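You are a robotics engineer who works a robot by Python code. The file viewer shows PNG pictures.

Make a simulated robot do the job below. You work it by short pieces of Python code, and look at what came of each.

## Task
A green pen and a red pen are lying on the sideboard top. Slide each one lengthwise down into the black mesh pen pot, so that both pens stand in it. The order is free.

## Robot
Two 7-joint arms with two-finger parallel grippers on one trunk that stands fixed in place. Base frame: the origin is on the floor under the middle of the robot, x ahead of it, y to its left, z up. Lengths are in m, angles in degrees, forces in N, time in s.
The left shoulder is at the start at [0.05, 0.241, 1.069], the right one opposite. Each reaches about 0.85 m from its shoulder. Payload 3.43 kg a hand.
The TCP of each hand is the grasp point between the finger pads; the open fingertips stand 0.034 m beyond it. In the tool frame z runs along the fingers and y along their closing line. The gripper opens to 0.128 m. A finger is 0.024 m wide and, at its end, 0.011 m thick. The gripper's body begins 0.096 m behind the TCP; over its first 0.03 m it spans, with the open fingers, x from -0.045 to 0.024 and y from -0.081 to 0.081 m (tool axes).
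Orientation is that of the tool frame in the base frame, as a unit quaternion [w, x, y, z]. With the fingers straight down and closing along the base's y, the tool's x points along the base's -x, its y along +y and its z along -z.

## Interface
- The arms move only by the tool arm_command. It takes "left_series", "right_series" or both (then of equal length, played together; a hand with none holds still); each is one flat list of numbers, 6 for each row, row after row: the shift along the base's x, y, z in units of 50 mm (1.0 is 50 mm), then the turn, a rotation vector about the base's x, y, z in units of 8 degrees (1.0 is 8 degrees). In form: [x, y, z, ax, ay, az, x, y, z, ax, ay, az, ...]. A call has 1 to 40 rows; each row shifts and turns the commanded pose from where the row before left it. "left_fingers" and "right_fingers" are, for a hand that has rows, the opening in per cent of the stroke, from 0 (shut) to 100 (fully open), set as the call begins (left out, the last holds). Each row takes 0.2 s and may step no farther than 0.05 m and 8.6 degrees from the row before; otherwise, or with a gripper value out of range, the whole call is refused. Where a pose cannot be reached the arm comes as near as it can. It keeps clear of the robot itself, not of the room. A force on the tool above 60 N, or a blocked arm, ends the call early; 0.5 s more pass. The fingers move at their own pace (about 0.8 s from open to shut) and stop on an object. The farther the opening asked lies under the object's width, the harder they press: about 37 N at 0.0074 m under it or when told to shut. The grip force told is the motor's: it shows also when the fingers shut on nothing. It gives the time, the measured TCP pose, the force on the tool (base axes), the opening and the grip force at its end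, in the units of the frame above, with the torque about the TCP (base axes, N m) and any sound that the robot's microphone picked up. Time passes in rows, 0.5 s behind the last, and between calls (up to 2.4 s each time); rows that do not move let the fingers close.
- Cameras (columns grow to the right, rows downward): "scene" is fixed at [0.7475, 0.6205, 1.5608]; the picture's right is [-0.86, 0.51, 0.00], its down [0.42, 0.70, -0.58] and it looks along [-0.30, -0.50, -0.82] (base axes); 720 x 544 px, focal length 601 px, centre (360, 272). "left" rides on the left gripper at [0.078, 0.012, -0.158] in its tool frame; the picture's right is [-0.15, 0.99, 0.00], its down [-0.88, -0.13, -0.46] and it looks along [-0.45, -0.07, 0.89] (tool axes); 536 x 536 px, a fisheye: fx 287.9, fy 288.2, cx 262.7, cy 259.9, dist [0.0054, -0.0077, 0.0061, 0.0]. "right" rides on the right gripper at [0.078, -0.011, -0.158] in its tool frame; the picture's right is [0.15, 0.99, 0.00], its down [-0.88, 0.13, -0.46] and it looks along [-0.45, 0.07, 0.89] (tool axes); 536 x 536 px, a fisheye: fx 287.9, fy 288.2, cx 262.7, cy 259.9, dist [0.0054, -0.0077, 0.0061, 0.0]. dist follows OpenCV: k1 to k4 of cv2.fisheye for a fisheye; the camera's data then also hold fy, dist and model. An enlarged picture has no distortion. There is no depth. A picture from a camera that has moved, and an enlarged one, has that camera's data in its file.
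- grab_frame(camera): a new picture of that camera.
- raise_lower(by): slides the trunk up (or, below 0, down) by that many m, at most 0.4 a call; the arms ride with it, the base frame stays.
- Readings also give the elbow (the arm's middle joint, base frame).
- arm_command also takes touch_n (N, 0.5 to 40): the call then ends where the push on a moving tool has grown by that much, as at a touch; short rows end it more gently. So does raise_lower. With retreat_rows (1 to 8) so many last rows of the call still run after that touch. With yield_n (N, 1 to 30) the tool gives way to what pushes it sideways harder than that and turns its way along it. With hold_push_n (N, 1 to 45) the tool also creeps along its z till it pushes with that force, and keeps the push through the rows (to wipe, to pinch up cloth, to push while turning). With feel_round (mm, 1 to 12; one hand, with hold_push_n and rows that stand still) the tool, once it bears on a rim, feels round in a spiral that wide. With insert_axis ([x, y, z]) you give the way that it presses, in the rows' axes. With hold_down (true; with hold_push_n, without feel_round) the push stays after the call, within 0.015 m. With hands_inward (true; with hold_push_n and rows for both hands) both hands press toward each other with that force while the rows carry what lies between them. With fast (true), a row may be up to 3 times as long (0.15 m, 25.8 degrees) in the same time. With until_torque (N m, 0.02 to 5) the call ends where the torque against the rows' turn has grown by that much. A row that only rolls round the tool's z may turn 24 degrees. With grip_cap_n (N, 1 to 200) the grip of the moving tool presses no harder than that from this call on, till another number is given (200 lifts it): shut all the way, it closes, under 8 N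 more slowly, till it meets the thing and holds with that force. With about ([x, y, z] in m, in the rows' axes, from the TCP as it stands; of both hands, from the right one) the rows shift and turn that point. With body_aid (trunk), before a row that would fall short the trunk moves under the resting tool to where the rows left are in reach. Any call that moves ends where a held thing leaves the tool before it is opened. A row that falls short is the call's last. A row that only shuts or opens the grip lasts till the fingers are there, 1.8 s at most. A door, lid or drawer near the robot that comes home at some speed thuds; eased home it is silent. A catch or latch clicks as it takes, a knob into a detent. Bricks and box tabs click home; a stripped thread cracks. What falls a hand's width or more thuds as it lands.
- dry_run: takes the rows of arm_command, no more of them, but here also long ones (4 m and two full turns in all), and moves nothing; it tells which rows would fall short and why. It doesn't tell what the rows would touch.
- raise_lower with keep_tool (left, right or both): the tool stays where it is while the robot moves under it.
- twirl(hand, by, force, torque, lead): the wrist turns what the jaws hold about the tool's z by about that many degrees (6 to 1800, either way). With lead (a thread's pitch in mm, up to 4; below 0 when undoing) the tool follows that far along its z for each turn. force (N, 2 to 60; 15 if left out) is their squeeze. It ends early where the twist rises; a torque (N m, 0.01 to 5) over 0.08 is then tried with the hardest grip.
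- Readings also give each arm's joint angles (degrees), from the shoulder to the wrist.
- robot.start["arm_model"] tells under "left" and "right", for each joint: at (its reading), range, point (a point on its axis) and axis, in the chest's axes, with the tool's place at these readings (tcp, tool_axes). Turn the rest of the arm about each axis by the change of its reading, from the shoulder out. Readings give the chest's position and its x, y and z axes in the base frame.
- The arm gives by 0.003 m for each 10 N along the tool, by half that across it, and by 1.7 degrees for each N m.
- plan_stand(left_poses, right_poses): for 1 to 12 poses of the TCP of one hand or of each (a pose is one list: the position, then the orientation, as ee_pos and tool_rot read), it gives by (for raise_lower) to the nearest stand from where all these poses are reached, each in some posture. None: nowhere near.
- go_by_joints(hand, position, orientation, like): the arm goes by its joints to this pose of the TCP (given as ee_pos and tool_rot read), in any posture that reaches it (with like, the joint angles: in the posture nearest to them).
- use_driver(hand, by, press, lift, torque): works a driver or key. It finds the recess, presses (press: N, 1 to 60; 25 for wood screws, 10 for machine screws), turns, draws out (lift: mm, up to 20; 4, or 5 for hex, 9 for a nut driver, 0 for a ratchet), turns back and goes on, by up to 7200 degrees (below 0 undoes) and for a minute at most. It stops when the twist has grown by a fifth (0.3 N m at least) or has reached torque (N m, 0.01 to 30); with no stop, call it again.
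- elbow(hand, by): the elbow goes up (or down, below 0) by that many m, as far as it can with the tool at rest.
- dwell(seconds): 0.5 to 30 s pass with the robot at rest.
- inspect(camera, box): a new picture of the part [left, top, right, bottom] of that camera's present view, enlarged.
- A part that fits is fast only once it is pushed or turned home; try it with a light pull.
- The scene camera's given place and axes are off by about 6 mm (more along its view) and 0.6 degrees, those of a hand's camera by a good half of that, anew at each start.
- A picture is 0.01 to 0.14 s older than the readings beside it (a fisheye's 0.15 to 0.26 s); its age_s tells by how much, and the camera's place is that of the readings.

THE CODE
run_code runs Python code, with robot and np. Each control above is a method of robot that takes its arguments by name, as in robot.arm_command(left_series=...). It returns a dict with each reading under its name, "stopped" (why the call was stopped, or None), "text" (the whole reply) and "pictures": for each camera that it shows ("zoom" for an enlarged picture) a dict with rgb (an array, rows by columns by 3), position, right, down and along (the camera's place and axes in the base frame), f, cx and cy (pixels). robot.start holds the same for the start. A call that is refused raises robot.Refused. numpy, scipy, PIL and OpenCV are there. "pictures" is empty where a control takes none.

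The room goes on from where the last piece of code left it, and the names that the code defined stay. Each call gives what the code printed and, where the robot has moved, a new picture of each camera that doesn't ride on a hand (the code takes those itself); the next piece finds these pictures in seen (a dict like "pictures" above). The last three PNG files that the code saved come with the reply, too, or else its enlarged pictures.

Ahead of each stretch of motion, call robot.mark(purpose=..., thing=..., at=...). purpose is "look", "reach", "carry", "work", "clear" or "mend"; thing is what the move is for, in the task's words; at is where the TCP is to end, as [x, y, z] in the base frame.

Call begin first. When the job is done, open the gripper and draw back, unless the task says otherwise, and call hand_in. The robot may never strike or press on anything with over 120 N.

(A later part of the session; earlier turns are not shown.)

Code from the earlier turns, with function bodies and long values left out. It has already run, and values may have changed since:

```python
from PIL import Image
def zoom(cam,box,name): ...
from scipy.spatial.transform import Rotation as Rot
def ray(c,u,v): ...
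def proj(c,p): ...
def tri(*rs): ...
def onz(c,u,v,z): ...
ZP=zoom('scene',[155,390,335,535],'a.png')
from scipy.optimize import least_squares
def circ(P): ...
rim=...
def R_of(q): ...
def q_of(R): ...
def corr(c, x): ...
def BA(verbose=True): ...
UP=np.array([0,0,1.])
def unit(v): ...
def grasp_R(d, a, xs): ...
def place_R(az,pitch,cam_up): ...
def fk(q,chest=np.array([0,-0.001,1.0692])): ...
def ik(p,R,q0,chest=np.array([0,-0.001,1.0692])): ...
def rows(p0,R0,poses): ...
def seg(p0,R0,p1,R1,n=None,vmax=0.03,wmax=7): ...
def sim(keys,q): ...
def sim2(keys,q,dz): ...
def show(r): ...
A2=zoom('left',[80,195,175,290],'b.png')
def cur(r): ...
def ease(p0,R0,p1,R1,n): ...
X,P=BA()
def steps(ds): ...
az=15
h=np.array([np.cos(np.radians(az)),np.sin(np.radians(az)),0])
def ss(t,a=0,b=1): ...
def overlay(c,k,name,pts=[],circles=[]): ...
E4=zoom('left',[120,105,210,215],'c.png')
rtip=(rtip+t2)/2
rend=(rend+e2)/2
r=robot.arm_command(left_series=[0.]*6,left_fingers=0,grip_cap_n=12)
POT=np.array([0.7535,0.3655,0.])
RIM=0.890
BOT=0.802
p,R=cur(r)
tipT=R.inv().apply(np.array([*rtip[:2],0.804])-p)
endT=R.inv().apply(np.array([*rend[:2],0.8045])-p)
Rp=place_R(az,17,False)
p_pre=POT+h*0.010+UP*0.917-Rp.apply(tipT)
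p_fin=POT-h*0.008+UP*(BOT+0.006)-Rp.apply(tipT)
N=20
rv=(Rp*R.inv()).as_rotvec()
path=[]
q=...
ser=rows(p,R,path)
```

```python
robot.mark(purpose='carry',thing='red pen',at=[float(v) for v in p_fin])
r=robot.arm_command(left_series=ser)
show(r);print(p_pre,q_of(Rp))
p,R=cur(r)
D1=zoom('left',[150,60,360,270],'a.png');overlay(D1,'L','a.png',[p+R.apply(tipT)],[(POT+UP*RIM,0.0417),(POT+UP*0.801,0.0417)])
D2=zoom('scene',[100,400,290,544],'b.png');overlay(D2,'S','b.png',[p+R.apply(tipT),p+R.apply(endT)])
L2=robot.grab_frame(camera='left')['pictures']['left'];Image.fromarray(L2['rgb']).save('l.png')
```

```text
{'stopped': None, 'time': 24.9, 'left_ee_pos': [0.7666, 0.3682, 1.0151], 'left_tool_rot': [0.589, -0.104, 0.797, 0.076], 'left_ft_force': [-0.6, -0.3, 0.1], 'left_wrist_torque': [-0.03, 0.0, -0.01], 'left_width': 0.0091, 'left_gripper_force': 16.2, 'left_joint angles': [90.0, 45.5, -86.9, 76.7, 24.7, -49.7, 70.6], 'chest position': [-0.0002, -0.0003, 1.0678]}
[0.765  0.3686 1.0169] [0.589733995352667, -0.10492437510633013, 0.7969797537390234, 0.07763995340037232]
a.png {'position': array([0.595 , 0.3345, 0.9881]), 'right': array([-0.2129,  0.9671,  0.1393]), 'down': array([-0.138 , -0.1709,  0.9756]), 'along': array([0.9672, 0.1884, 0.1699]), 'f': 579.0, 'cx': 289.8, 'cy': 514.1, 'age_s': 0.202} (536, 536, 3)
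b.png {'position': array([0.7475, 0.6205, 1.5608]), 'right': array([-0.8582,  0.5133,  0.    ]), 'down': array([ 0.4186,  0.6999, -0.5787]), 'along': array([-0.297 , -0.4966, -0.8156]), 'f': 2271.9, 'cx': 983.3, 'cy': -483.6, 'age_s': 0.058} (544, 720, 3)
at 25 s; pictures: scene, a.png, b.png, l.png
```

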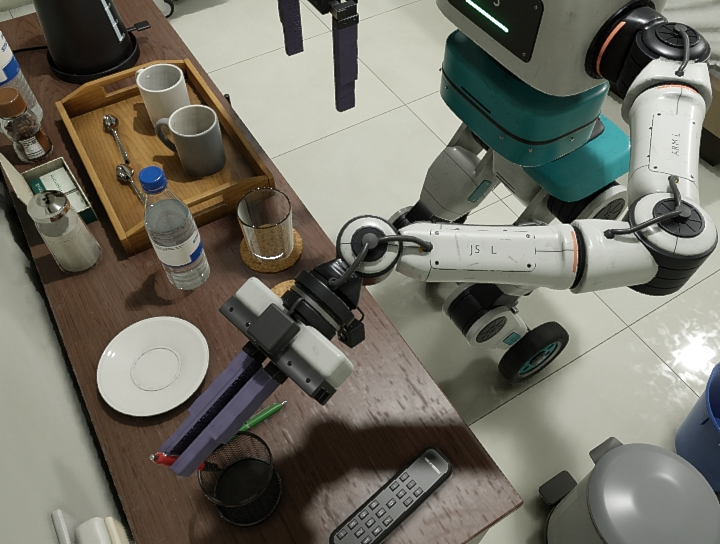

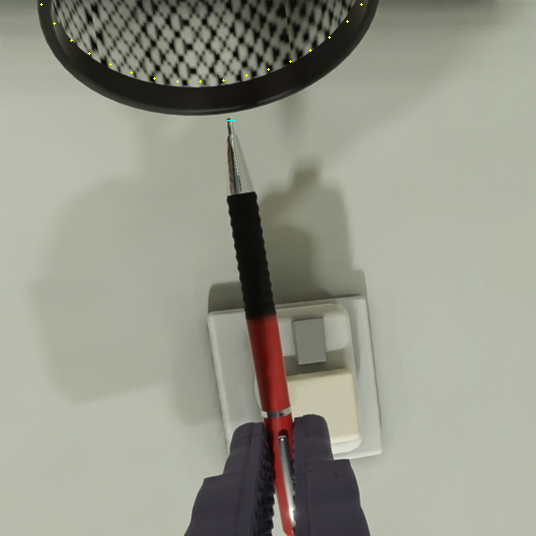

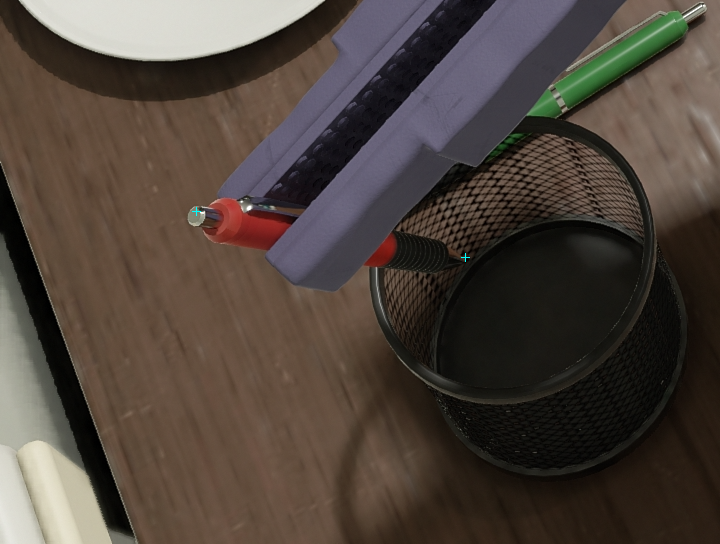

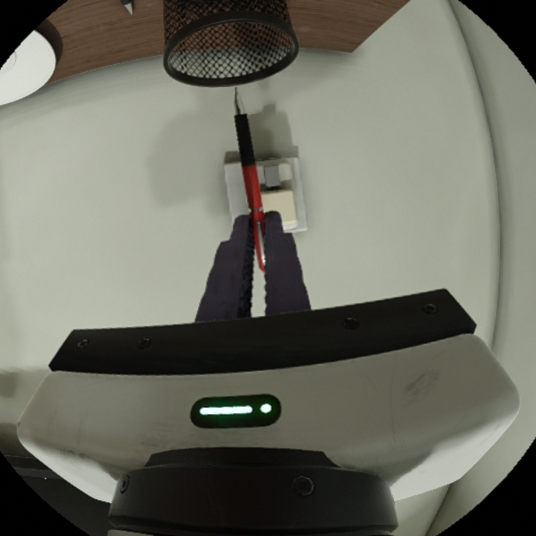

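```python
D3=zoom('left',[155,0,310,110],'a.png')
```

```text
a.png {'position': array([0.595 , 0.3345, 0.9881]), 'right': array([-0.2129,  0.9671,  0.1393]), 'down': array([-0.138 , -0.1709,  0.9756]), 'along': array([0.9672, 0.1884, 0.1699]), 'f': 674.1, 'cx': 379.1, 'cy': 918.8, 'age_s': 0.202} (536, 536, 3)
at 25 s; pictures: a.png
```

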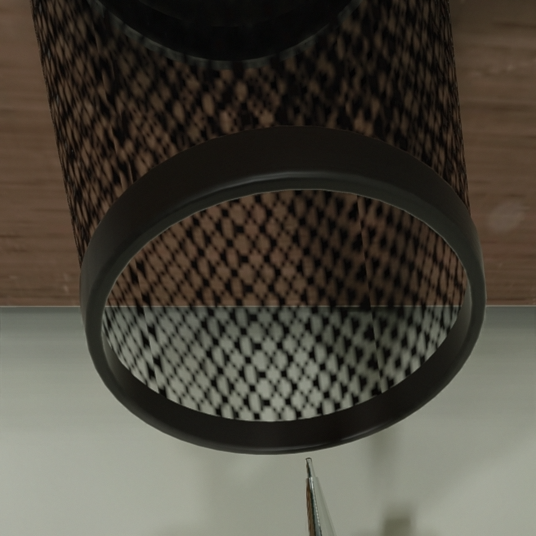

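```python
outL=[(81,310),(90,360),(120,402),(180,438),(240,452),(290,454),(360,440),(430,403),(475,352),(487,305)]
inL=[(150,240),(200,208),(290,190),(370,199),(430,228)]
outS=[(370,280),(385,205),(430,150),(480,123),(530,116),(590,133),(635,175),(657,245),(640,315),(590,373),(540,397),(490,403),(430,383),(388,338)]
inS=[(384,270),(642,250),(520,134),(495,387)]
th=np.linspace(0,2*np.pi,720)
def rres(x):
    C=np.c_[x[0]+x[3]*np.cos(th),x[1]+x[3]*np.sin(th),np.full_like(th,x[2])];out=[]
    for c,k,pts in ((D3,1,outL+inL),(ZP,0,rim),(D2,0,inS)):
        cc=corr(c,X[k])
        for uv in pts:
            o,d=ray(cc,*uv);dist=np.linalg.norm(np.cross(C-o,d),axis=1).min()
            sg=np.sign(np.linalg.norm(onz(cc,*uv,x[2])[:2]-x[:2])-x[3])
            out.append(sg*dist-(x[4] if uv in outL+rim else -x[4]))
    return np.array(out)*1000
s_=least_squares(rres,[0.753,0.366,0.895,0.04,0.002],x_scale=0.001);print(s_.x,np.abs(s_.fun).max())
```

```text
[0.753  0.3664 0.8974 0.0392 0.0024] 2.035297658073196
at 25 s; pictures: none, as the robot has not moved
```

```python
POT=np.array([0.753,0.366,0.]);RIM=0.8975
p,R=cur(r)
p_fin=POT-h*0.009+UP*0.811-Rp.apply(tipT)
p_est=(p+p_pre)/2
robot.mark(purpose='carry',thing='red pen',at=[float(v) for v in p_fin])
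r=robot.arm_command(left_series=rows(p_est,Rp,ease(p_est,Rp,p_fin,Rp,12)),touch_n=3)
show(r);print(p_fin)
p,R=cur(r);print(p+R.apply(tipT))
D1=zoom('left',[150,60,360,270],'a.png');overlay(D1,'L','a.png',[p+R.apply(tipT)],[(POT+UP*RIM,0.0392),(POT+UP*0.802,0.039)])
D2=zoom('scene',[140,400,330,544],'b.png');overlay(D2,'S','b.png',[p+R.apply(tipT),p+R.apply(endT)])
```

```text
{'stopped': None, 'time': 29.7, 'left_ee_pos': [0.7475, 0.3649, 0.9108], 'left_tool_rot': [0.59, -0.104, 0.797, 0.077], 'left_ft_force': [0.0, 0.0, 0.3], 'left_wrist_torque': [0.0, 0.02, 0.0], 'left_width': 0.0091, 'left_gripper_force': 16.7, 'left_joint angles': [76.7, 47.1, -86.2, 80.2, 8.4, -48.0, 84.6], 'chest position': [0.0007, 0.0002, 1.0726]}
[0.7461 0.3642 0.9109]
[0.7457 0.3644 0.8109]
a.png {'position': array([0.5754, 0.3315, 0.8845]), 'right': array([-0.2127,  0.9675,  0.137 ]), 'down': array([-0.1381, -0.1685,  0.9759]), 'along': array([0.9673, 0.1886, 0.1694]), 'f': 579.0, 'cx': 289.8, 'cy': 514.1, 'age_s': 0.185} (536, 536, 3)
b.png {'position': array([0.7475, 0.6205, 1.5608]), 'right': array([-0.8582,  0.5133,  0.    ]), 'down': array([ 0.4186,  0.6999, -0.5787]), 'along': array([-0.297 , -0.4966, -0.8156]), 'f': 2271.9, 'cx': 832.2, 'cy': -483.6, 'age_s': 0.108} (544, 720, 3)
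at 30 s; pictures: scene, a.png, b.png
```

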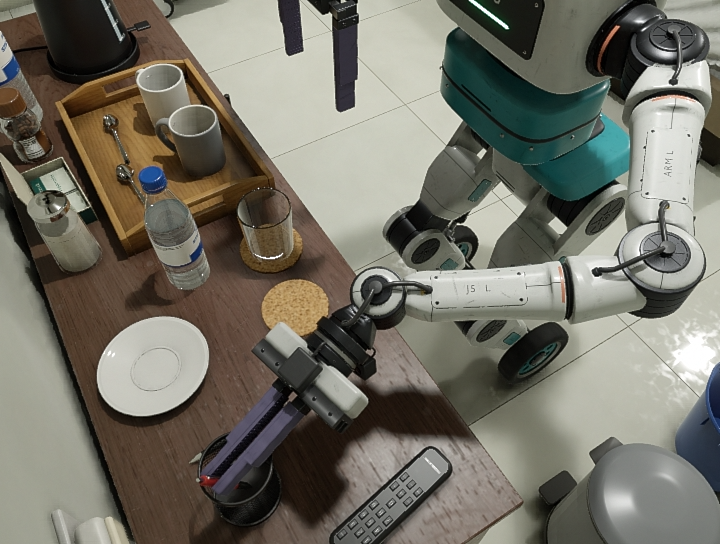

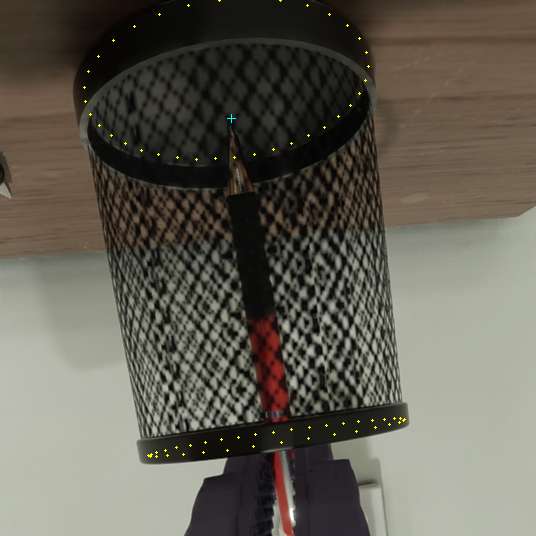

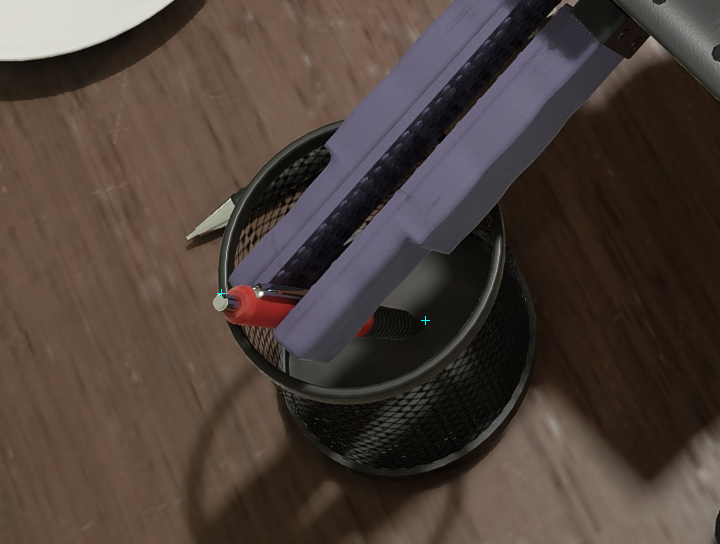

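```python
robot.mark(purpose='clear',thing='red pen',at=[float(v) for v in p_fin-h*0.06+UP*0.04])
r=robot.arm_command(left_series=[0.]*6,left_fingers=14)
show(r);print([l for l in r['text'].split('\n') if 'sound' in l or 'heard' in l])
D1=zoom('left',[150,60,360,270],'a.png');overlay(D1,'L','a.png',[],[(POT+UP*RIM,0.0392),(POT+UP*0.802,0.039)])
D2=zoom('scene',[140,400,330,544],'b.png')
```

```text
{'stopped': None, 'time': 30.5, 'left_ee_pos': [0.7475, 0.365, 0.9109], 'left_tool_rot': [0.59, -0.104, 0.797, 0.077], 'left_ft_force': [-0.1, 1.0, -0.4], 'left_wrist_torque': [-0.01, 0.01, 0.01], 'left_width': 0.018, 'left_gripper_force': 0.1, 'left_joint angles': [76.7, 47.1, -86.2, 80.3, 8.4, -48.0, 84.6], 'chest position': [0.0007, 0.0002, 1.0726]}
[]
a.png {'position': array([0.5753, 0.3316, 0.8846]), 'right': array([-0.2129,  0.9674,  0.137 ]), 'down': array([-0.1381, -0.1686,  0.9759]), 'along': array([0.9673, 0.1888, 0.1694]), 'f': 579.0, 'cx': 289.8, 'cy': 514.1, 'age_s': 0.185} (536, 536, 3)
b.png {'position': array([0.7475, 0.6205, 1.5608]), 'right': array([-0.8582,  0.5133,  0.    ]), 'down': array([ 0.4186,  0.6999, -0.5787]), 'along': array([-0.297 , -0.4966, -0.8156]), 'f': 2271.9, 'cx': 832.2, 'cy': -483.6, 'age_s': 0.074} (544, 720, 3)
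at 31 s; pictures: scene, a.png, b.png
```

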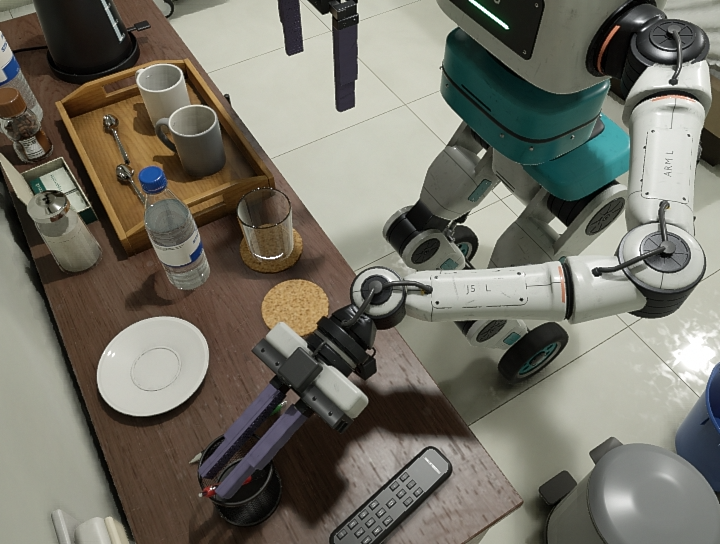

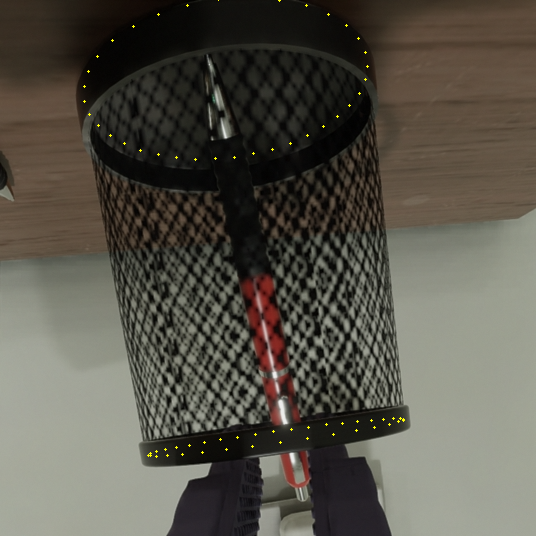

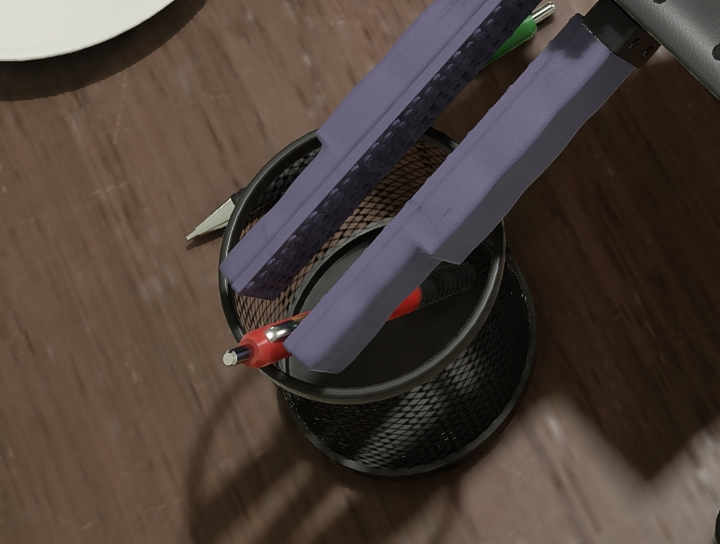

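```python
cE4=corr(E4,X[1]);cP=corr(ZP,X[0]);cA2=corr(A2,X[1])
ge=[onz(cE4,302,75,0.8045),onz(cP,515,44,0.8045),onz(cA2,373,115,0.8045)];gt=[onz(cE4,231,510,0.804),onz(cP,151,275,0.804)]
print(ge,gt)
gend=np.mean(ge,0);dg=unit((gt[0]-ge[0]+gt[1]-ge[1])*[1,1,0]);gtip=gend+dg*0.1425
print('ring',(onz(cA2,277,310,0.808)-ge[2])@dg,'clip end',(onz(cA2,266,275,0.807)-ge[2])@dg)
ZT=0.7993
Rg=grasp_R(dg,27,-1);CORN=np.array([0.012,0,0.034])
pg=np.array([*(gend+dg*0.057)[:2],ZT])-Rg.apply(CORN);print(pg)
def hand_pts(w):
    pts=[]
    for z in np.arange(-0.096,0.0341,0.005):
        tk=0.011 if z>0.008 else 0.02
        for x in (-0.012,0,0.012):
            for y in (w/2,w/2+tk/2,w/2+tk):
                pts+=[(x,y,z),(x,-y,z)]
    for x in np.linspace(-0.045,0.024,6):
        for y in np.linspace(-0.081,0.081,17):
            for z in (-0.096,-0.126): pts.append((x,y,z))
    return np.array(pts)
def pot_clear(W):
    rr=np.linalg.norm((W-POT)[:,:2],axis=1)
    return (np.hypot(rr-0.0392,np.maximum(W[:,2]-RIM,0))-0.0025).min()
def bez(Pts,t):
    Pts=[np.array(v) for v in Pts]
    while len(Pts)>1: Pts=[a+(b-a)*t for a,b in zip(Pts[:-1],Pts[1:])]
    return Pts[0]
p,R=cur(r);FT=np.array([0,0,0.034])
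t1=pg+UP*0.008
F0=p+R.apply(FT);F1=t1+Rg.apply(FT)
ctrl=[F0,F0-h*0.04+UP*0.06,np.array([0.68,0.335,0.97]),F1-Rg.apply([0,0,0.12]),F1]
N=18;rv=(Rg*R.inv()).as_rotvec();path=[];q=np.array(r['left_joint angles'])
print('now',pot_clear(p+R.apply(hand_pts(0.018))),pot_clear(p+R.apply(hand_pts(0.024))))
for i in range(1,N+1):
    t=ss(i/N);Ri=Rot.from_rotvec(rv*ss(i/N,0,0.85))*R;pi_=bez(ctrl,t)-Ri.apply(FT);path.append((pi_,Ri))
    q,e=ik(pi_,Ri,q);print(bez(ctrl,t),round(pot_clear(pi_+Ri.apply(hand_pts(0.024))),4),np.round(q),round(e,1))
ser=rows(p,R,path);print(robot.dry_run(left_series=ser)['text'])
```

```text
[array([0.659 , 0.2879, 0.8045]), array([0.66  , 0.2873, 0.8045]), array([0.6605, 0.2861, 0.8045])] [array([0.8021, 0.2997, 0.804 ]), array([0.8021, 0.297 , 0.804 ])]
ring 0.05790920060170805 clip end 0.051295139339629495
[0.712 0.291 0.835]
now 0.003899948304192964 0.002418160204844195
[0.7775 0.373  0.9031] 0.0042 [ 78.  47. -86.  81.  10. -48.  83.] 0.0
[0.7735 0.3718 0.9088] 0.0074 [ 79.  48. -87.  82.  14. -49.  80.] 0.0
[0.7669 0.3697 0.9171] 0.0138 [ 81.  49. -87.  84.  20. -50.  76.] 0.0
[0.7579 0.3664 0.9263] 0.0211 [ 84.  50. -87.  85.  27. -52.  71.] 0.0
[0.7471 0.3618 0.9351] 0.0263 [ 87.  51. -86.  87.  35. -55.  65.] 0.0
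[0.7351 0.3557 0.9421] 0.0316 [ 90.  51. -86.  88.  42. -58.  60.] 0.0
[0.7228 0.3482 0.946 ] 0.0366 [ 92.  51. -85.  88.  49. -62.  55.] 0.0
[0.7116 0.3395 0.9458] 0.0395 [ 93.  50. -85.  87.  55. -66.  51.] 0.0
[0.7025 0.33   0.941 ] 0.0409 [ 94.  49. -84.  85.  60. -69.  48.] 0.0
[0.6964 0.3205 0.9316] 0.0398 [ 94.  47. -84.  83.  64. -71.  45.] 0.0
[0.6938 0.3115 0.9179] 0.0323 [ 94.  45. -84.  80.  67. -73.  43.] 0.0
[0.6949 0.304  0.9007] 0.0233 [ 93.  42. -84.  76.  69. -73.  40.] 0.0
[0.6992 0.2982 0.8813] 0.0215 [ 92.  40. -84.  71.  71. -73.  38.] 0.0
[0.7057 0.2945 0.8613] 0.0197 [ 90.  37. -84.  66.  72. -72.  35.] 0.0
[0.7133 0.2925 0.8426] 0.0168 [ 89.  35. -85.  62.  72. -71.  33.] 0.0
[0.7204 0.292  0.827 ] 0.0139 [ 87.  34. -85.  59.  72. -69.  32.] 0.0
[0.7255 0.2921 0.8165] 0.0118 [ 86.  32. -85.  57.  72. -67.  31.] 0.0
[0.7274 0.2922 0.8127] 0.0106 [ 86.  32. -85.  56.  72. -67.  31.] 0.0
every row is in reach
at 31 s; pictures: scene
```

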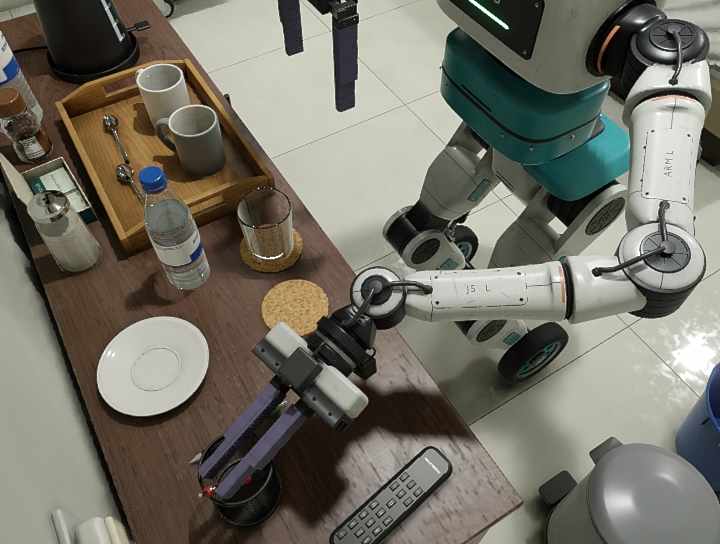

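```python
robot.mark(purpose='reach',thing='green pen',at=[float(v) for v in pg])
r=robot.arm_command(left_series=ser,left_fingers=18)
show(r);print(t1,q_of(Rg))
p,R=cur(r);print(R.as_matrix())
B1=zoom('left',[200,150,320,270],'a.png')
overlay(B1,'L','a.png',[p+R.apply(CORN)-UP*0.008,gend,gend+dg*0.058])
B2=zoom('scene',[165,385,345,535],'b.png')
```

```text
{'stopped': None, 'time': 34.7, 'left_ee_pos': [0.71, 0.2916, 0.8437], 'left_tool_rot': [0.232, -0.037, 0.972, 0.008], 'left_ft_force': [-0.2, 0.1, -0.2], 'left_wrist_torque': [-0.01, 0.01, -0.03], 'left_width': 0.0229, 'left_gripper_force': 0.1, 'left_joint angles': [86.3, 32.0, -86.2, 56.2, 72.8, -66.4, 31.4], 'chest position': [0.0008, 0.0002, 1.0731]}
[0.712 0.291 0.843] [0.23328106828118797, -0.036474587900489484, 0.9716855800780793, 0.008756773801108128]
[[-0.8896 -0.0756  0.4504]
 [-0.0682  0.9971  0.0327]
 [-0.4516 -0.0016 -0.8922]]
a.png {'position': array([0.5683, 0.293 , 0.9501]), 'right': array([0.0537, 0.9965, 0.0642]), 'down': array([ 0.5881, -0.0835,  0.8044]), 'along': array([ 0.807 , -0.0055, -0.5906]), 'f': 1204.1, 'cx': 280.3, 'cy': 491.9, 'age_s': 0.202} (536, 536, 3)
b.png {'position': array([0.7475, 0.6205, 1.5608]), 'right': array([-0.8582,  0.5133,  0.    ]), 'down': array([ 0.4186,  0.6999, -0.5787]), 'along': array([-0.297 , -0.4966, -0.8156]), 'f': 2181.0, 'cx': 740.8, 'cy': -409.8, 'age_s': 0.058} (544, 720, 3)
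at 35 s; pictures: scene, a.png, b.png
```

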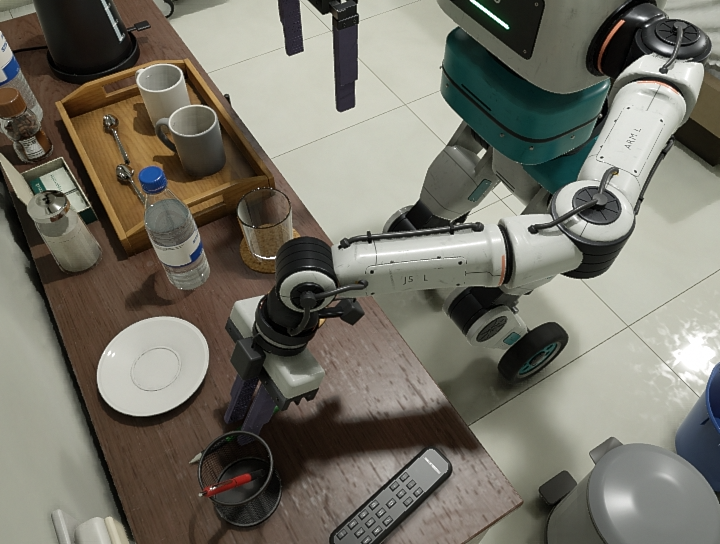

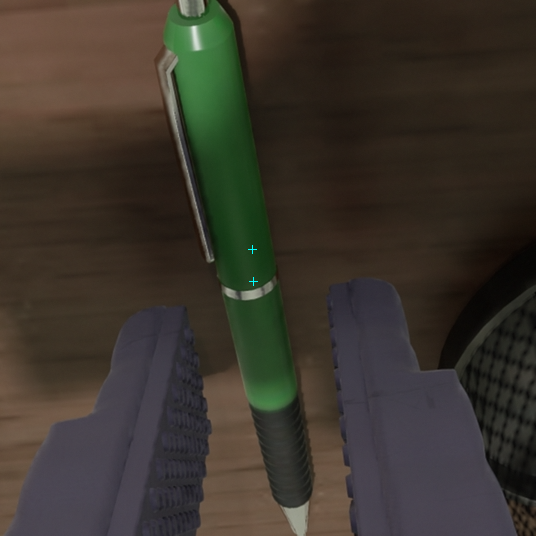

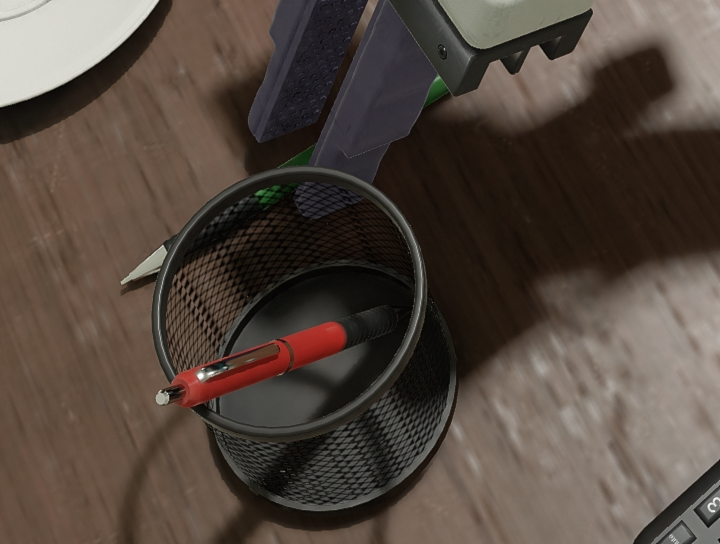

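```python
cB=corr(B1,X[1]);zc=(p+R.apply(CORN))[2]
f1=onz(cB,186,307,zc);f2=onz(cB,331,286,zc);fm=(f1+f2)/2
ng=np.cross(UP,dg)
print(zc,f1,f2,np.linalg.norm(f1-f2),p+R.apply(CORN))
for n,uv,z in (('clip end',(210,262),0.807),('ring L',(221,284),0.8045),('ring R',(277,278),0.8045),('barrel top',(199,22),0.8045),('grip end',(294,500),0.8045)):
    v=onz(cB,*uv,z)-fm;print(n,round(v@dg,4),round(v@ng,4))
cB2=corr(B2,X[0])
for z in (0.915,0.92,0.925): print(onz(cB2,163,398,z),np.linalg.norm(onz(cB2,163,398,z)-onz(cB2,418,311,0.803)))
print(onz(cB2,418,311,0.803))
```

```text
0.8079452559445063 [0.719  0.2798 0.8079] [0.717  0.3046 0.8079] 0.02487678783480617 [0.7146 0.2919 0.8079]
clip end -0.0084 -0.0068
ring L -0.0007 -0.0061
ring R -0.0003 0.0035
barrel top -0.0503 -0.0011
grip end 0.0655 -0.001
[0.7956 0.3812 0.915 ] 0.137913855411664
[0.7952 0.383  0.92  ] 0.14208608034744663
[0.7948 0.3849 0.925 ] 0.14633447505412567
[0.7184 0.3586 0.803 ]
at 35 s; pictures: none, as the robot has not moved
```

```python
r=robot.arm_command(left_series=steps([[0.001,-0.0008,-0.004]]+[[0,0,-0.0012]]*9),touch_n=3)
show(r)
C1=zoom('left',[215,170,305,260],'a.png')
if r['stopped'] and abs(r['left_ee_pos'][2]-0.835)<0.0025:
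    r=robot.arm_command(left_series=[0.]*6,left_fingers=0,grip_cap_n=12)
    show(r)
    C2=zoom('left',[215,170,305,260],'b.png')
    C3=zoom('left',[165,115,345,295],'c.png')
```

```text
{'stopped': "stopped in row 7 (left hand): the force on the tool changed by as much as was asked; the commanded pose now lies on the row's line, as far along as the tool got", 'time': 36.6, 'left_ee_pos': [0.7125, 0.29, 0.836], 'left_tool_rot': [0.232, -0.037, 0.972, 0.009], 'left_ft_force': [-0.4, -0.4, -0.2], 'left_wrist_torque': [0.01, -0.02, 0.0], 'left_width': 0.0229, 'left_gripper_force': 0.4, 'left_joint angles': [85.4, 31.7, -86.1, 55.9, 72.3, -65.7, 31.6], 'chest position': [0.0007, 0.0002, 1.073]}
a.png {'position': array([0.569 , 0.2909, 0.9425]), 'right': array([0.0539, 0.9965, 0.0641]), 'down': array([ 0.5877, -0.0835,  0.8047]), 'along': array([ 0.8072, -0.0057, -0.5902]), 'f': 1643.2, 'cx': 284.1, 'cy': 534.7, 'age_s': 0.198} (536, 536, 3)
{'stopped': None, 'time': 37.9, 'left_ee_pos': [0.7124, 0.2899, 0.836], 'left_tool_rot': [0.232, -0.037, 0.972, 0.009], 'left_ft_force': [-0.1, 0.1, 0.5], 'left_wrist_torque': [-0.03, 0.02, 0.0], 'left_width': 0.0097, 'left_gripper_force': 11.8, 'left_joint angles': [85.4, 31.7, -86.1, 55.9, 72.3, -65.7, 31.6], 'chest position': [0.0007, 0.0002, 1.0731]}
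b.png {'position': array([0.569 , 0.2908, 0.9425]), 'right': array([0.0542, 0.9964, 0.0643]), 'down': array([ 0.5879, -0.0838,  0.8045]), 'along': array([ 0.8071, -0.0058, -0.5904]), 'f': 1643.2, 'cx': 284.1, 'cy': 534.7, 'age_s': 0.182} (536, 536, 3)
c.png {'position': array([0.569 , 0.2908, 0.9425]), 'right': array([0.0542, 0.9964, 0.0643]), 'down': array([ 0.5879, -0.0838,  0.8045]), 'along': array([ 0.8071, -0.0058, -0.5904]), 'f': 755.4, 'cx': 292.4, 'cy': 436.6, 'age_s': 0.182} (536, 536, 3)
at 38 s; pictures: scene, a.png, b.png, c.png
```

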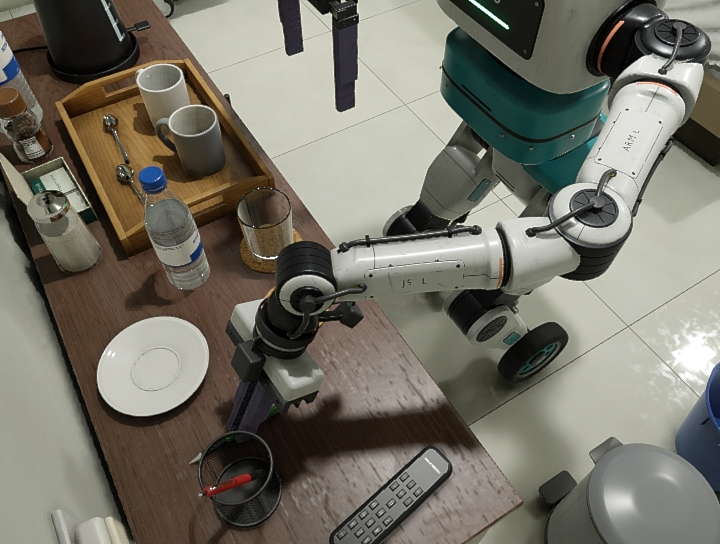

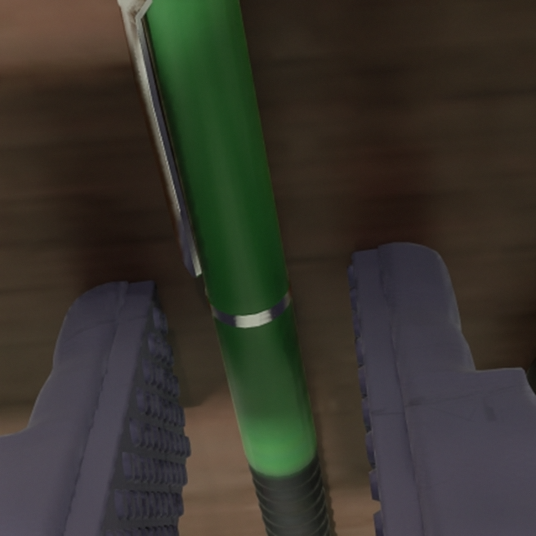

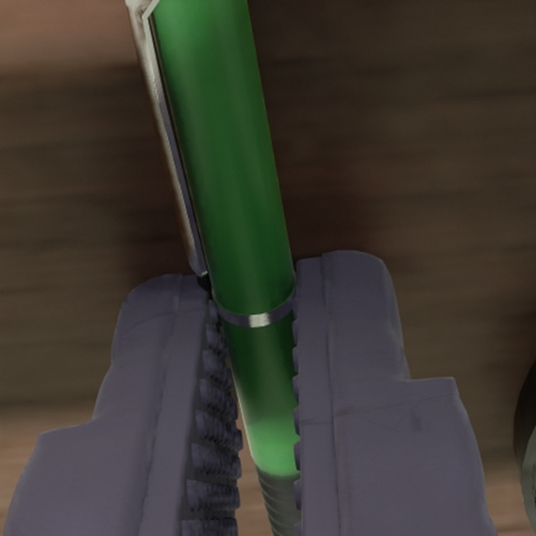

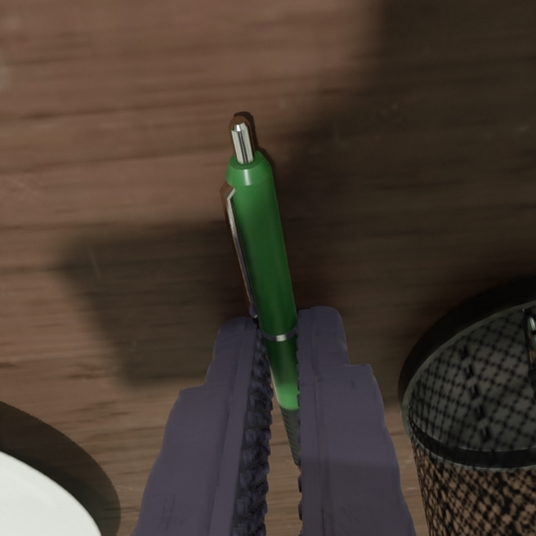

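```python
from scipy.optimize import minimize
p,R=cur(r)
cC=corr(C3,X[1]);e_=onz(cC,238,121,0.805);print(e_,gend)
endT=R.inv().apply(np.array([*gend[:2],0.805])-p);endT[1]=0
tipT=endT+R.inv().apply(dg)*0.1425;tipT[1]=0;print(endT,tipT)
RED=np.linspace([0.7184,0.3586,0.803],[0.7952,0.383,0.92],60)
PEN=np.linspace(tipT,endT,60);HP=hand_pts(0.017)
def mind(A,B): return np.linalg.norm(A[:,None]-B[None],axis=2).min()
def pose(x):
    Rx=place_R(x[3],x[4],True)*Rot.from_rotvec([0,0,np.radians(x[5])])
    return POT+np.array(x[:3])/1000-Rx.apply(tipT),Rx
def clears(pp_,Rx):
    W=pp_+Rx.apply(HP);G=pp_+Rx.apply(PEN)
    return np.array([pot_clear(W),mind(W,RED)-0.0075,mind(G,RED)-0.0102,pot_clear(G)-0.005])*1000
for azg in (0,10,20):
  for pit in (42,50):
    f=lambda y:pose([y[0],y[1],y[2],azg,pit,y[3]])
    s_=minimize(lambda y:y[2]+0.02*y[3]**2,[-15,-20,835,-8],constraints={'type':'ineq','fun':lambda y:clears(*f(y))-np.array([5.5,5,5,6])},method='COBYLA',options={'rhobeg':3,'maxiter':400})
    pp_,Rx=f(s_.x);ax=unit(Rx.apply(endT-tipT))
    print(azg,pit,s_.x.round(1),clears(pp_,Rx).round(1),'lean',np.degrees(np.arccos(ax[2])).round(),'toward',np.degrees(np.arctan2(ax[1],ax[0])).round(),np.round(ik(pp_,Rx,np.array([90,45,-87,70,60,-50,-130.]))[0]))
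```

```text
[0.6588 0.2851 0.805 ] [0.6599 0.2871 0.8045]
[0.0609 0.     0.0039] [-0.0662  0.      0.0683]
0 42 [-10.5 -16.8 820.9  -8.2] [ 5.5  5.   5.  11.9] lean 17.0 toward 27.0 [  89.   47.  -87.   70.   66.  -48. -141.]
0 50 [-18.9 -17.4 829.3  -6.5] [5.5 5.  5.  6. ] lean 24.0 toward 15.0 [  91.   41.  -84.   58.   74.  -58. -153.]
10 42 [ -6.8 -17.8 820.2  -7.9] [ 5.5  5.   5.  12.7] lean 16.0 toward 36.0 [  90.   44.  -89.   70.   56.  -54. -125.]
10 50 [-18.3 -18.  824.2  -5.2] [5.5 5.  5.  6. ] lean 23.0 toward 22.0 [  92.   39.  -87.   60.   67.  -60. -138.]
20 42 [-13.9 -18.1 825.   -6.9] [ 5.5 16.2  5.   8.8] lean 16.0 toward 43.0 [  91.   41.  -90.   72.   50.  -63. -113.]
20 50 [-16.9 -19.4 821.4  -4.5] [5.5 5.  5.  6. ] lean 23.0 toward 30.0 [  93.   35.  -89.   58.   61.  -65. -126.]
at 38 s; pictures: none, as the robot has not moved
```

```python
p_fin,Rq=pose([-11,-18.5,824,10,44,-6.5]);print(clears(p_fin,Rq))
p_pre=np.array([0.760,0.354,0.925])-Rq.apply(tipT)
print([clears(p_pre+(p_fin-p_pre)*t,Rq).round() for t in (0,0.3,0.6,0.8,0.9)])
def trap(t,a,b,k=0.22):
    t=np.clip((t-a)/(b-a),0,1);v=1/(1-k)
    return v*t*t/(2*k) if t<k else (1-v*(1-t)**2/(2*k) if t>1-k else v*(t-k/2))
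p,R=cur(r)
z0=R.apply([0,0,1]);z1=Rq.apply([0,0,1]);sw=unit(np.cross(z0,z1))*np.arccos(z0@z1)
tw=((Rot.from_rotvec(sw)*R).inv()*Rq).as_rotvec()[2]%(2*np.pi);print(np.degrees(tw),np.degrees(np.linalg.norm(sw)))
GP=np.array([0.007,0,0.031]);G0=p+R.apply(GP);G1=p_pre+Rq.apply(GP)
N=28;path=[];q=np.array(r['left_joint angles'])
for i in range(1,N+1):
    t=i/N
    Ri=Rot.from_rotvec(sw*trap(t,0.05,1))*R*Rot.from_rotvec([0,0,tw*trap(t,0.05,1)])
    g=G0+(G1-G0)*[1,1,0]*ss(t,0.5,1)+UP*(G1[2]-G0[2])*ss(t,0,0.7)
    pi_=g-Ri.apply(GP);path.append((pi_,Ri));q,e=ik(pi_,Ri,q)
    print(g,pi_+Ri.apply(tipT),(pi_+Ri.apply(endT))[2].round(3),clears(pi_,Ri).round(),np.round(q),round(e,1))
ser=rows(p,R,path);print(8*np.linalg.norm(np.array(ser).reshape(-1,6)[:,3:],axis=1).max())
print(robot.dry_run(left_series=rows(p,R,path+[(p_fin,Rq)]))['text'])
```

```text
[ 5.3886  7.7297  6.3617 10.1768]
[array([88., 64., 31., 30.]), array([59., 42., 20., 18.]), array([30., 25., 11., 15.]), array([12., 16.,  8., 13.]), array([ 7., 12.,  7., 12.])]
168.8887889866416 19.41938817587314
[0.7201 0.2905 0.8067] [0.8021 0.2968 0.8065] 0.806 [14. 40. 58. 26.] [ 86.  32. -86.  56.  73. -66.  31.] 0.0
[0.7201 0.2905 0.8109] [0.8021 0.2964 0.8108] 0.811 [14. 41. 58. 26.] [ 86.  32. -86.  56.  73. -67.  31.] 0.0
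[0.7201 0.2905 0.8177] [0.8022 0.2945 0.8178] 0.817 [14. 42. 59. 27.] [ 87.  32. -86.  56.  73. -67.  30.] 0.0
[0.7201 0.2905 0.8266] [0.8023 0.2908 0.827 ] 0.826 [14. 44. 61. 29.] [ 88.  32. -86.  57.  73. -68.  27.] 0.0
[0.7201 0.2905 0.8373] [0.8021 0.2854 0.8381] 0.836 [15. 47. 64. 31.] [ 89.  32. -86.  58.  73. -68.  23.] 0.0
[0.7201 0.2905 0.8495] [0.8014 0.2783 0.8504] 0.848 [16. 51. 67. 33.] [ 90.  33. -86.  59.  73. -69.  18.] 0.0
[0.7201 0.2905 0.8629] [0.7996 0.2696 0.8635] 0.862 [19. 56. 72. 35.] [ 92.  33. -87.  60.  73. -70.  12.] 0.0
[0.7201 0.2905 0.8772] [0.7965 0.2602 0.8765] 0.877 [21. 61. 77. 36.] [ 93.  34. -87.  62.  73. -70.   5.] 0.0
[0.7201 0.2905 0.8921] [0.7923 0.2513 0.8894] 0.894 [20. 68. 82. 35.] [ 95.  34. -88.  63.  73. -71.  -3.] 0.0
[0.7201 0.2905 0.9072] [0.7872 0.2433 0.9016] 0.911 [24. 75. 88. 35.] [ 96.  34. -88.  64.  73. -71. -10.] 0.0
[0.7201 0.2905 0.9223] [0.7812 0.2363 0.9131] 0.929 [36. 83. 94. 40.] [ 98.  35. -89.  65.  73. -72. -17.] 0.0
[0.7201 0.2905 0.937 ] [0.7746 0.2305 0.9234] 0.947 [ 49.  91. 101.  49.] [ 99.  35. -89.  66.  73. -72. -25.] 0.0
[0.7201 0.2905 0.951 ] [0.7675 0.2259 0.9325] 0.964 [ 61.  99. 107.  60.] [101.  35. -89.  67.  73. -73. -33.] 0.0
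[0.7201 0.2905 0.964 ] [0.76   0.2228 0.94  ] 0.981 [ 70. 107. 112.  71.] [102.  36. -90.  67.  73. -73. -40.] 0.0
[0.721  0.2916 0.9756] [0.7532 0.2222 0.9458] 0.997 [ 76. 113. 117.  81.] [103.  36. -90.  68.  73. -73. -48.] 0.0
[0.7236 0.2947 0.9856] [0.7481 0.225  0.9497] 1.012 [ 82. 118. 119.  87.] [104.  36. -91.  68.  73. -73. -56.] 0.0
[0.7274 0.2994 0.9937] [0.7445 0.231  0.9515] 1.024 [ 86. 118. 119.  90.] [105.  36. -91.  67.  73. -72. -65.] 0.0
[0.7324 0.3055 0.9995] [0.7422 0.2398 0.9511] 1.035 [ 89. 113. 117.  88.] [106.  36. -92.  67.  73. -71. -74.] 0.0
[0.7381 0.3126 1.0027] [0.7412 0.2511 0.9483] 1.042 [ 88. 106. 112.  81.] [106.  37. -92.  66.  73. -70. -83.] 0.0
[0.7445 0.3203 1.0032] [0.7414 0.2643 0.9432] 1.047 [ 85.  98. 104.  70.] [106.  37. -93.  65.  73. -69. -91.] 0.0
[0.751  0.3284 1.0032] [0.7425 0.2791 0.938 ] 1.051 [83. 91. 95. 56.] [ 106.   37.  -94.   64.   73.  -67. -100.] 0.0
[0.7576 0.3365 1.0032] [0.7444 0.295  0.9335] 1.054 [84. 85. 84. 41.] [ 106.   37.  -94.   63.   73.  -65. -109.] 0.0
[0.7639 0.3442 1.0032] [0.7471 0.3109 0.93  ] 1.057 [87. 79. 71. 29.] [ 105.   37.  -95.   61.   73.  -64. -118.] 0.0
[0.7697 0.3513 1.0032] [0.7505 0.3253 0.9277] 1.059 [90. 72. 58. 23.] [ 105.   37.  -95.   60.   73.  -62. -125.] 0.0
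[0.7746 0.3573 1.0032] [0.754  0.3372 0.9263] 1.06 [90. 68. 46. 23.] [ 105.   37.  -95.   58.   73.  -61. -131.] 0.0
[0.7785 0.3621 1.0032] [0.7571 0.3463 0.9255] 1.06 [89. 66. 38. 26.] [ 105.   37.  -96.   57.   74.  -60. -136.] 0.0
[0.781  0.3652 1.0032] [0.7592 0.352  0.9251] 1.06 [88. 65. 33. 29.] [ 105.   37.  -96.   56.   74.  -60. -139.] 0.0
[0.7819 0.3663 1.0032] [0.76  0.354 0.925] 1.061 [88. 64. 31. 30.] [ 105.   37.  -96.   56.   74.  -59. -139.] 0.0
8.193546814935686
every row is in reach
at 38 s; pictures: scene
```

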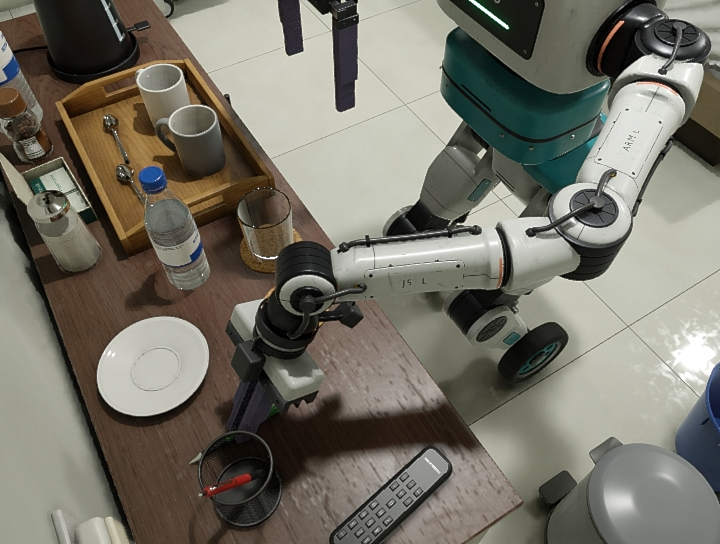

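```python
robot.mark(purpose='carry',thing='green pen',at=[float(v) for v in p_fin])
r=robot.arm_command(left_series=ser)
show(r);print(p_pre,q_of(Rq))
p,R=cur(r)
D1=zoom('left',[165,115,345,295],'a.png');overlay(D1,'L','a.png',[p+R.apply(endT)],[(POT+UP*RIM,0.0392)])
D2=zoom('scene',[110,390,300,534],'b.png');overlay(D2,'S','b.png',[p+R.apply(tipT),p+R.apply(endT)])
R2=robot.grab_frame(camera='right')['pictures']['right'];Image.fromarray(R2['rgb']).save('r.png')
```

```text
{'stopped': None, 'time': 43.8, 'left_ee_pos': [0.7554, 0.362, 1.0183], 'left_tool_rot': [-0.014, 0.911, 0.13, 0.392], 'left_ft_force': [0.6, -0.1, -0.1], 'left_wrist_torque': [-0.01, 0.02, 0.05], 'left_width': 0.0097, 'left_gripper_force': 11.3, 'left_joint angles': [103.3, 37.2, -93.9, 56.8, 71.9, -59.7, -139.0], 'chest position': [0.0021, -0.0013, 1.0745]}
[0.7553 0.3608 1.0198] [-0.011932347728858594, 0.9109789047934449, 0.1320856549774969, 0.39054888791056486]
a.png {'position': array([0.6972, 0.348 , 1.1858]), 'right': array([ 0.151 , -0.9881, -0.0278]), 'down': array([-0.9357, -0.1338, -0.3263]), 'along': array([ 0.3187,  0.0753, -0.9449]), 'f': 755.4, 'cx': 292.4, 'cy': 436.6, 'age_s': 0.202} (536, 536, 3)
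b.png {'position': array([0.7475, 0.6205, 1.5608]), 'right': array([-0.8582,  0.5133,  0.    ]), 'down': array([ 0.4186,  0.6999, -0.5787]), 'along': array([-0.297 , -0.4966, -0.8156]), 'f': 2271.9, 'cx': 945.6, 'cy': -445.8, 'age_s': 0.091} (544, 720, 3)
at 44 s; pictures: scene, a.png, b.png, r.png
```

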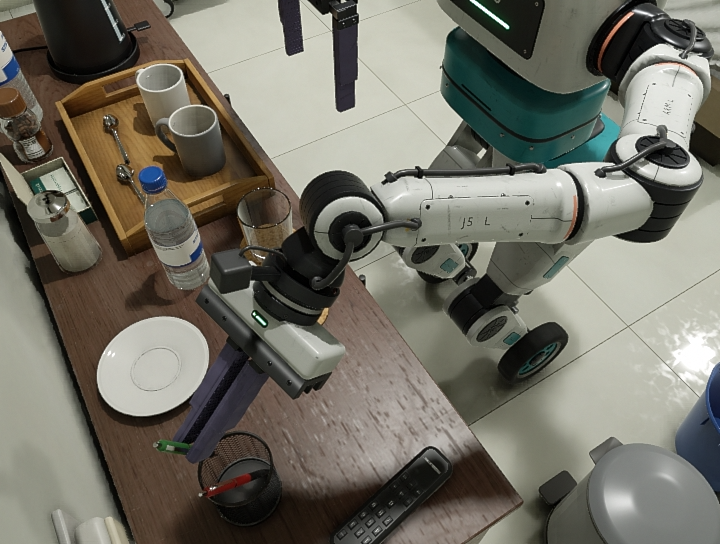

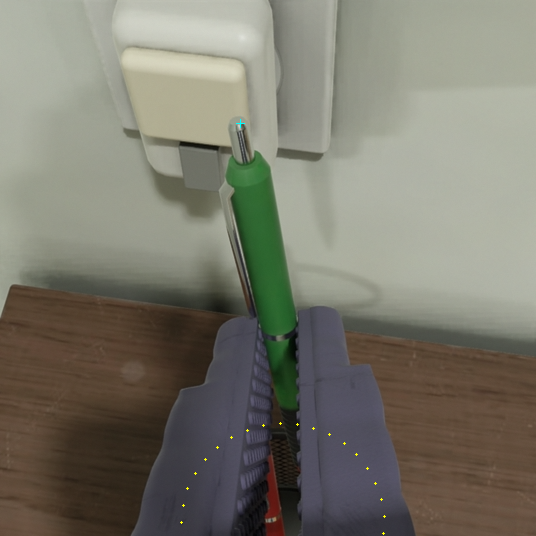

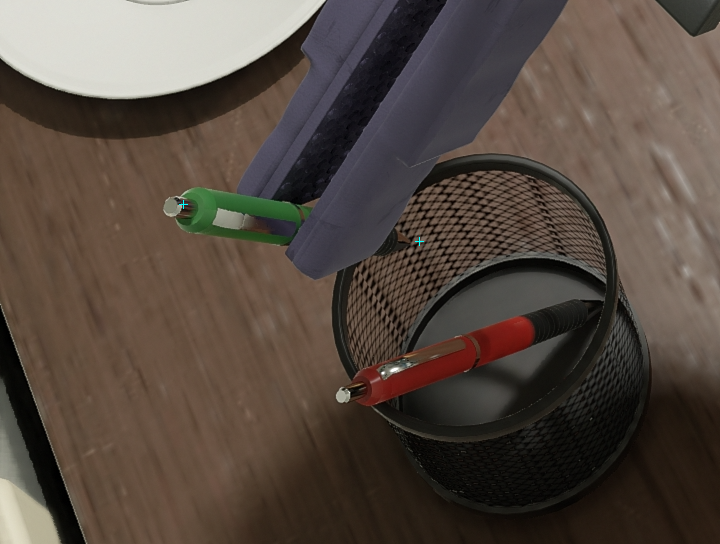

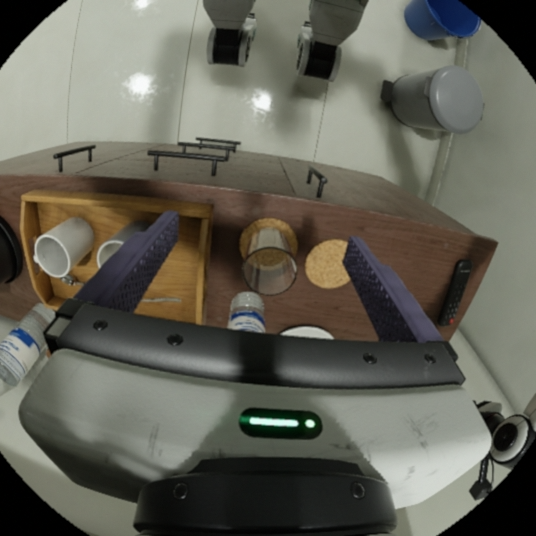

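```python
p_est=(p+p_pre)/2+np.array([0.0012,0,0])
r=robot.arm_command(left_series=rows(p_est,Rq,ease(p_est,Rq,p_fin,Rq,12)),touch_n=3)
show(r);print(p_fin)
p,R=cur(r);print(p+R.apply(tipT),clears(p,R))
D1=zoom('left',[165,135,345,315],'a.png');overlay(D1,'L','a.png',[p+R.apply(endT)],[(POT+UP*RIM,0.0392)])
D2=zoom('scene',[150,400,320,535],'b.png');overlay(D2,'S','b.png',[p+R.apply(tipT),p+R.apply(endT)],[(POT+UP*RIM,0.0392)])
```

```text
{'stopped': None, 'time': 48.5, 'left_ee_pos': [0.7363, 0.3557, 0.9192], 'left_tool_rot': [-0.014, 0.911, 0.132, 0.391], 'left_ft_force': [0.2, -0.3, -0.4], 'left_wrist_torque': [-0.01, -0.01, -0.02], 'left_width': 0.0097, 'left_gripper_force': 11.8, 'left_joint angles': [96.0, 42.8, -98.6, 69.2, 63.0, -52.2, -125.4], 'chest position': [0.0002, 0.0006, 1.0718]}
[0.7373 0.3543 0.9188]
[0.741  0.3493 0.8244] [ 6.5306  8.7107  4.597  11.1193]
a.png {'position': array([0.6767, 0.342 , 1.0869]), 'right': array([ 0.1535, -0.9878, -0.0284]), 'down': array([-0.9361, -0.1362, -0.3244]), 'along': array([ 0.3166,  0.0764, -0.9455]), 'f': 774.0, 'cx': 292.4, 'cy': 376.6, 'age_s': 0.208} (536, 536, 3)
b.png {'position': array([0.7475, 0.6205, 1.5608]), 'right': array([-0.8582,  0.5133,  0.    ]), 'down': array([ 0.4186,  0.6999, -0.5787]), 'along': array([-0.297 , -0.4966, -0.8156]), 'f': 2423.4, 'cx': 863.7, 'cy': -515.8, 'age_s': 0.098} (544, 720, 3)
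at 48 s; pictures: scene, a.png, b.png
```

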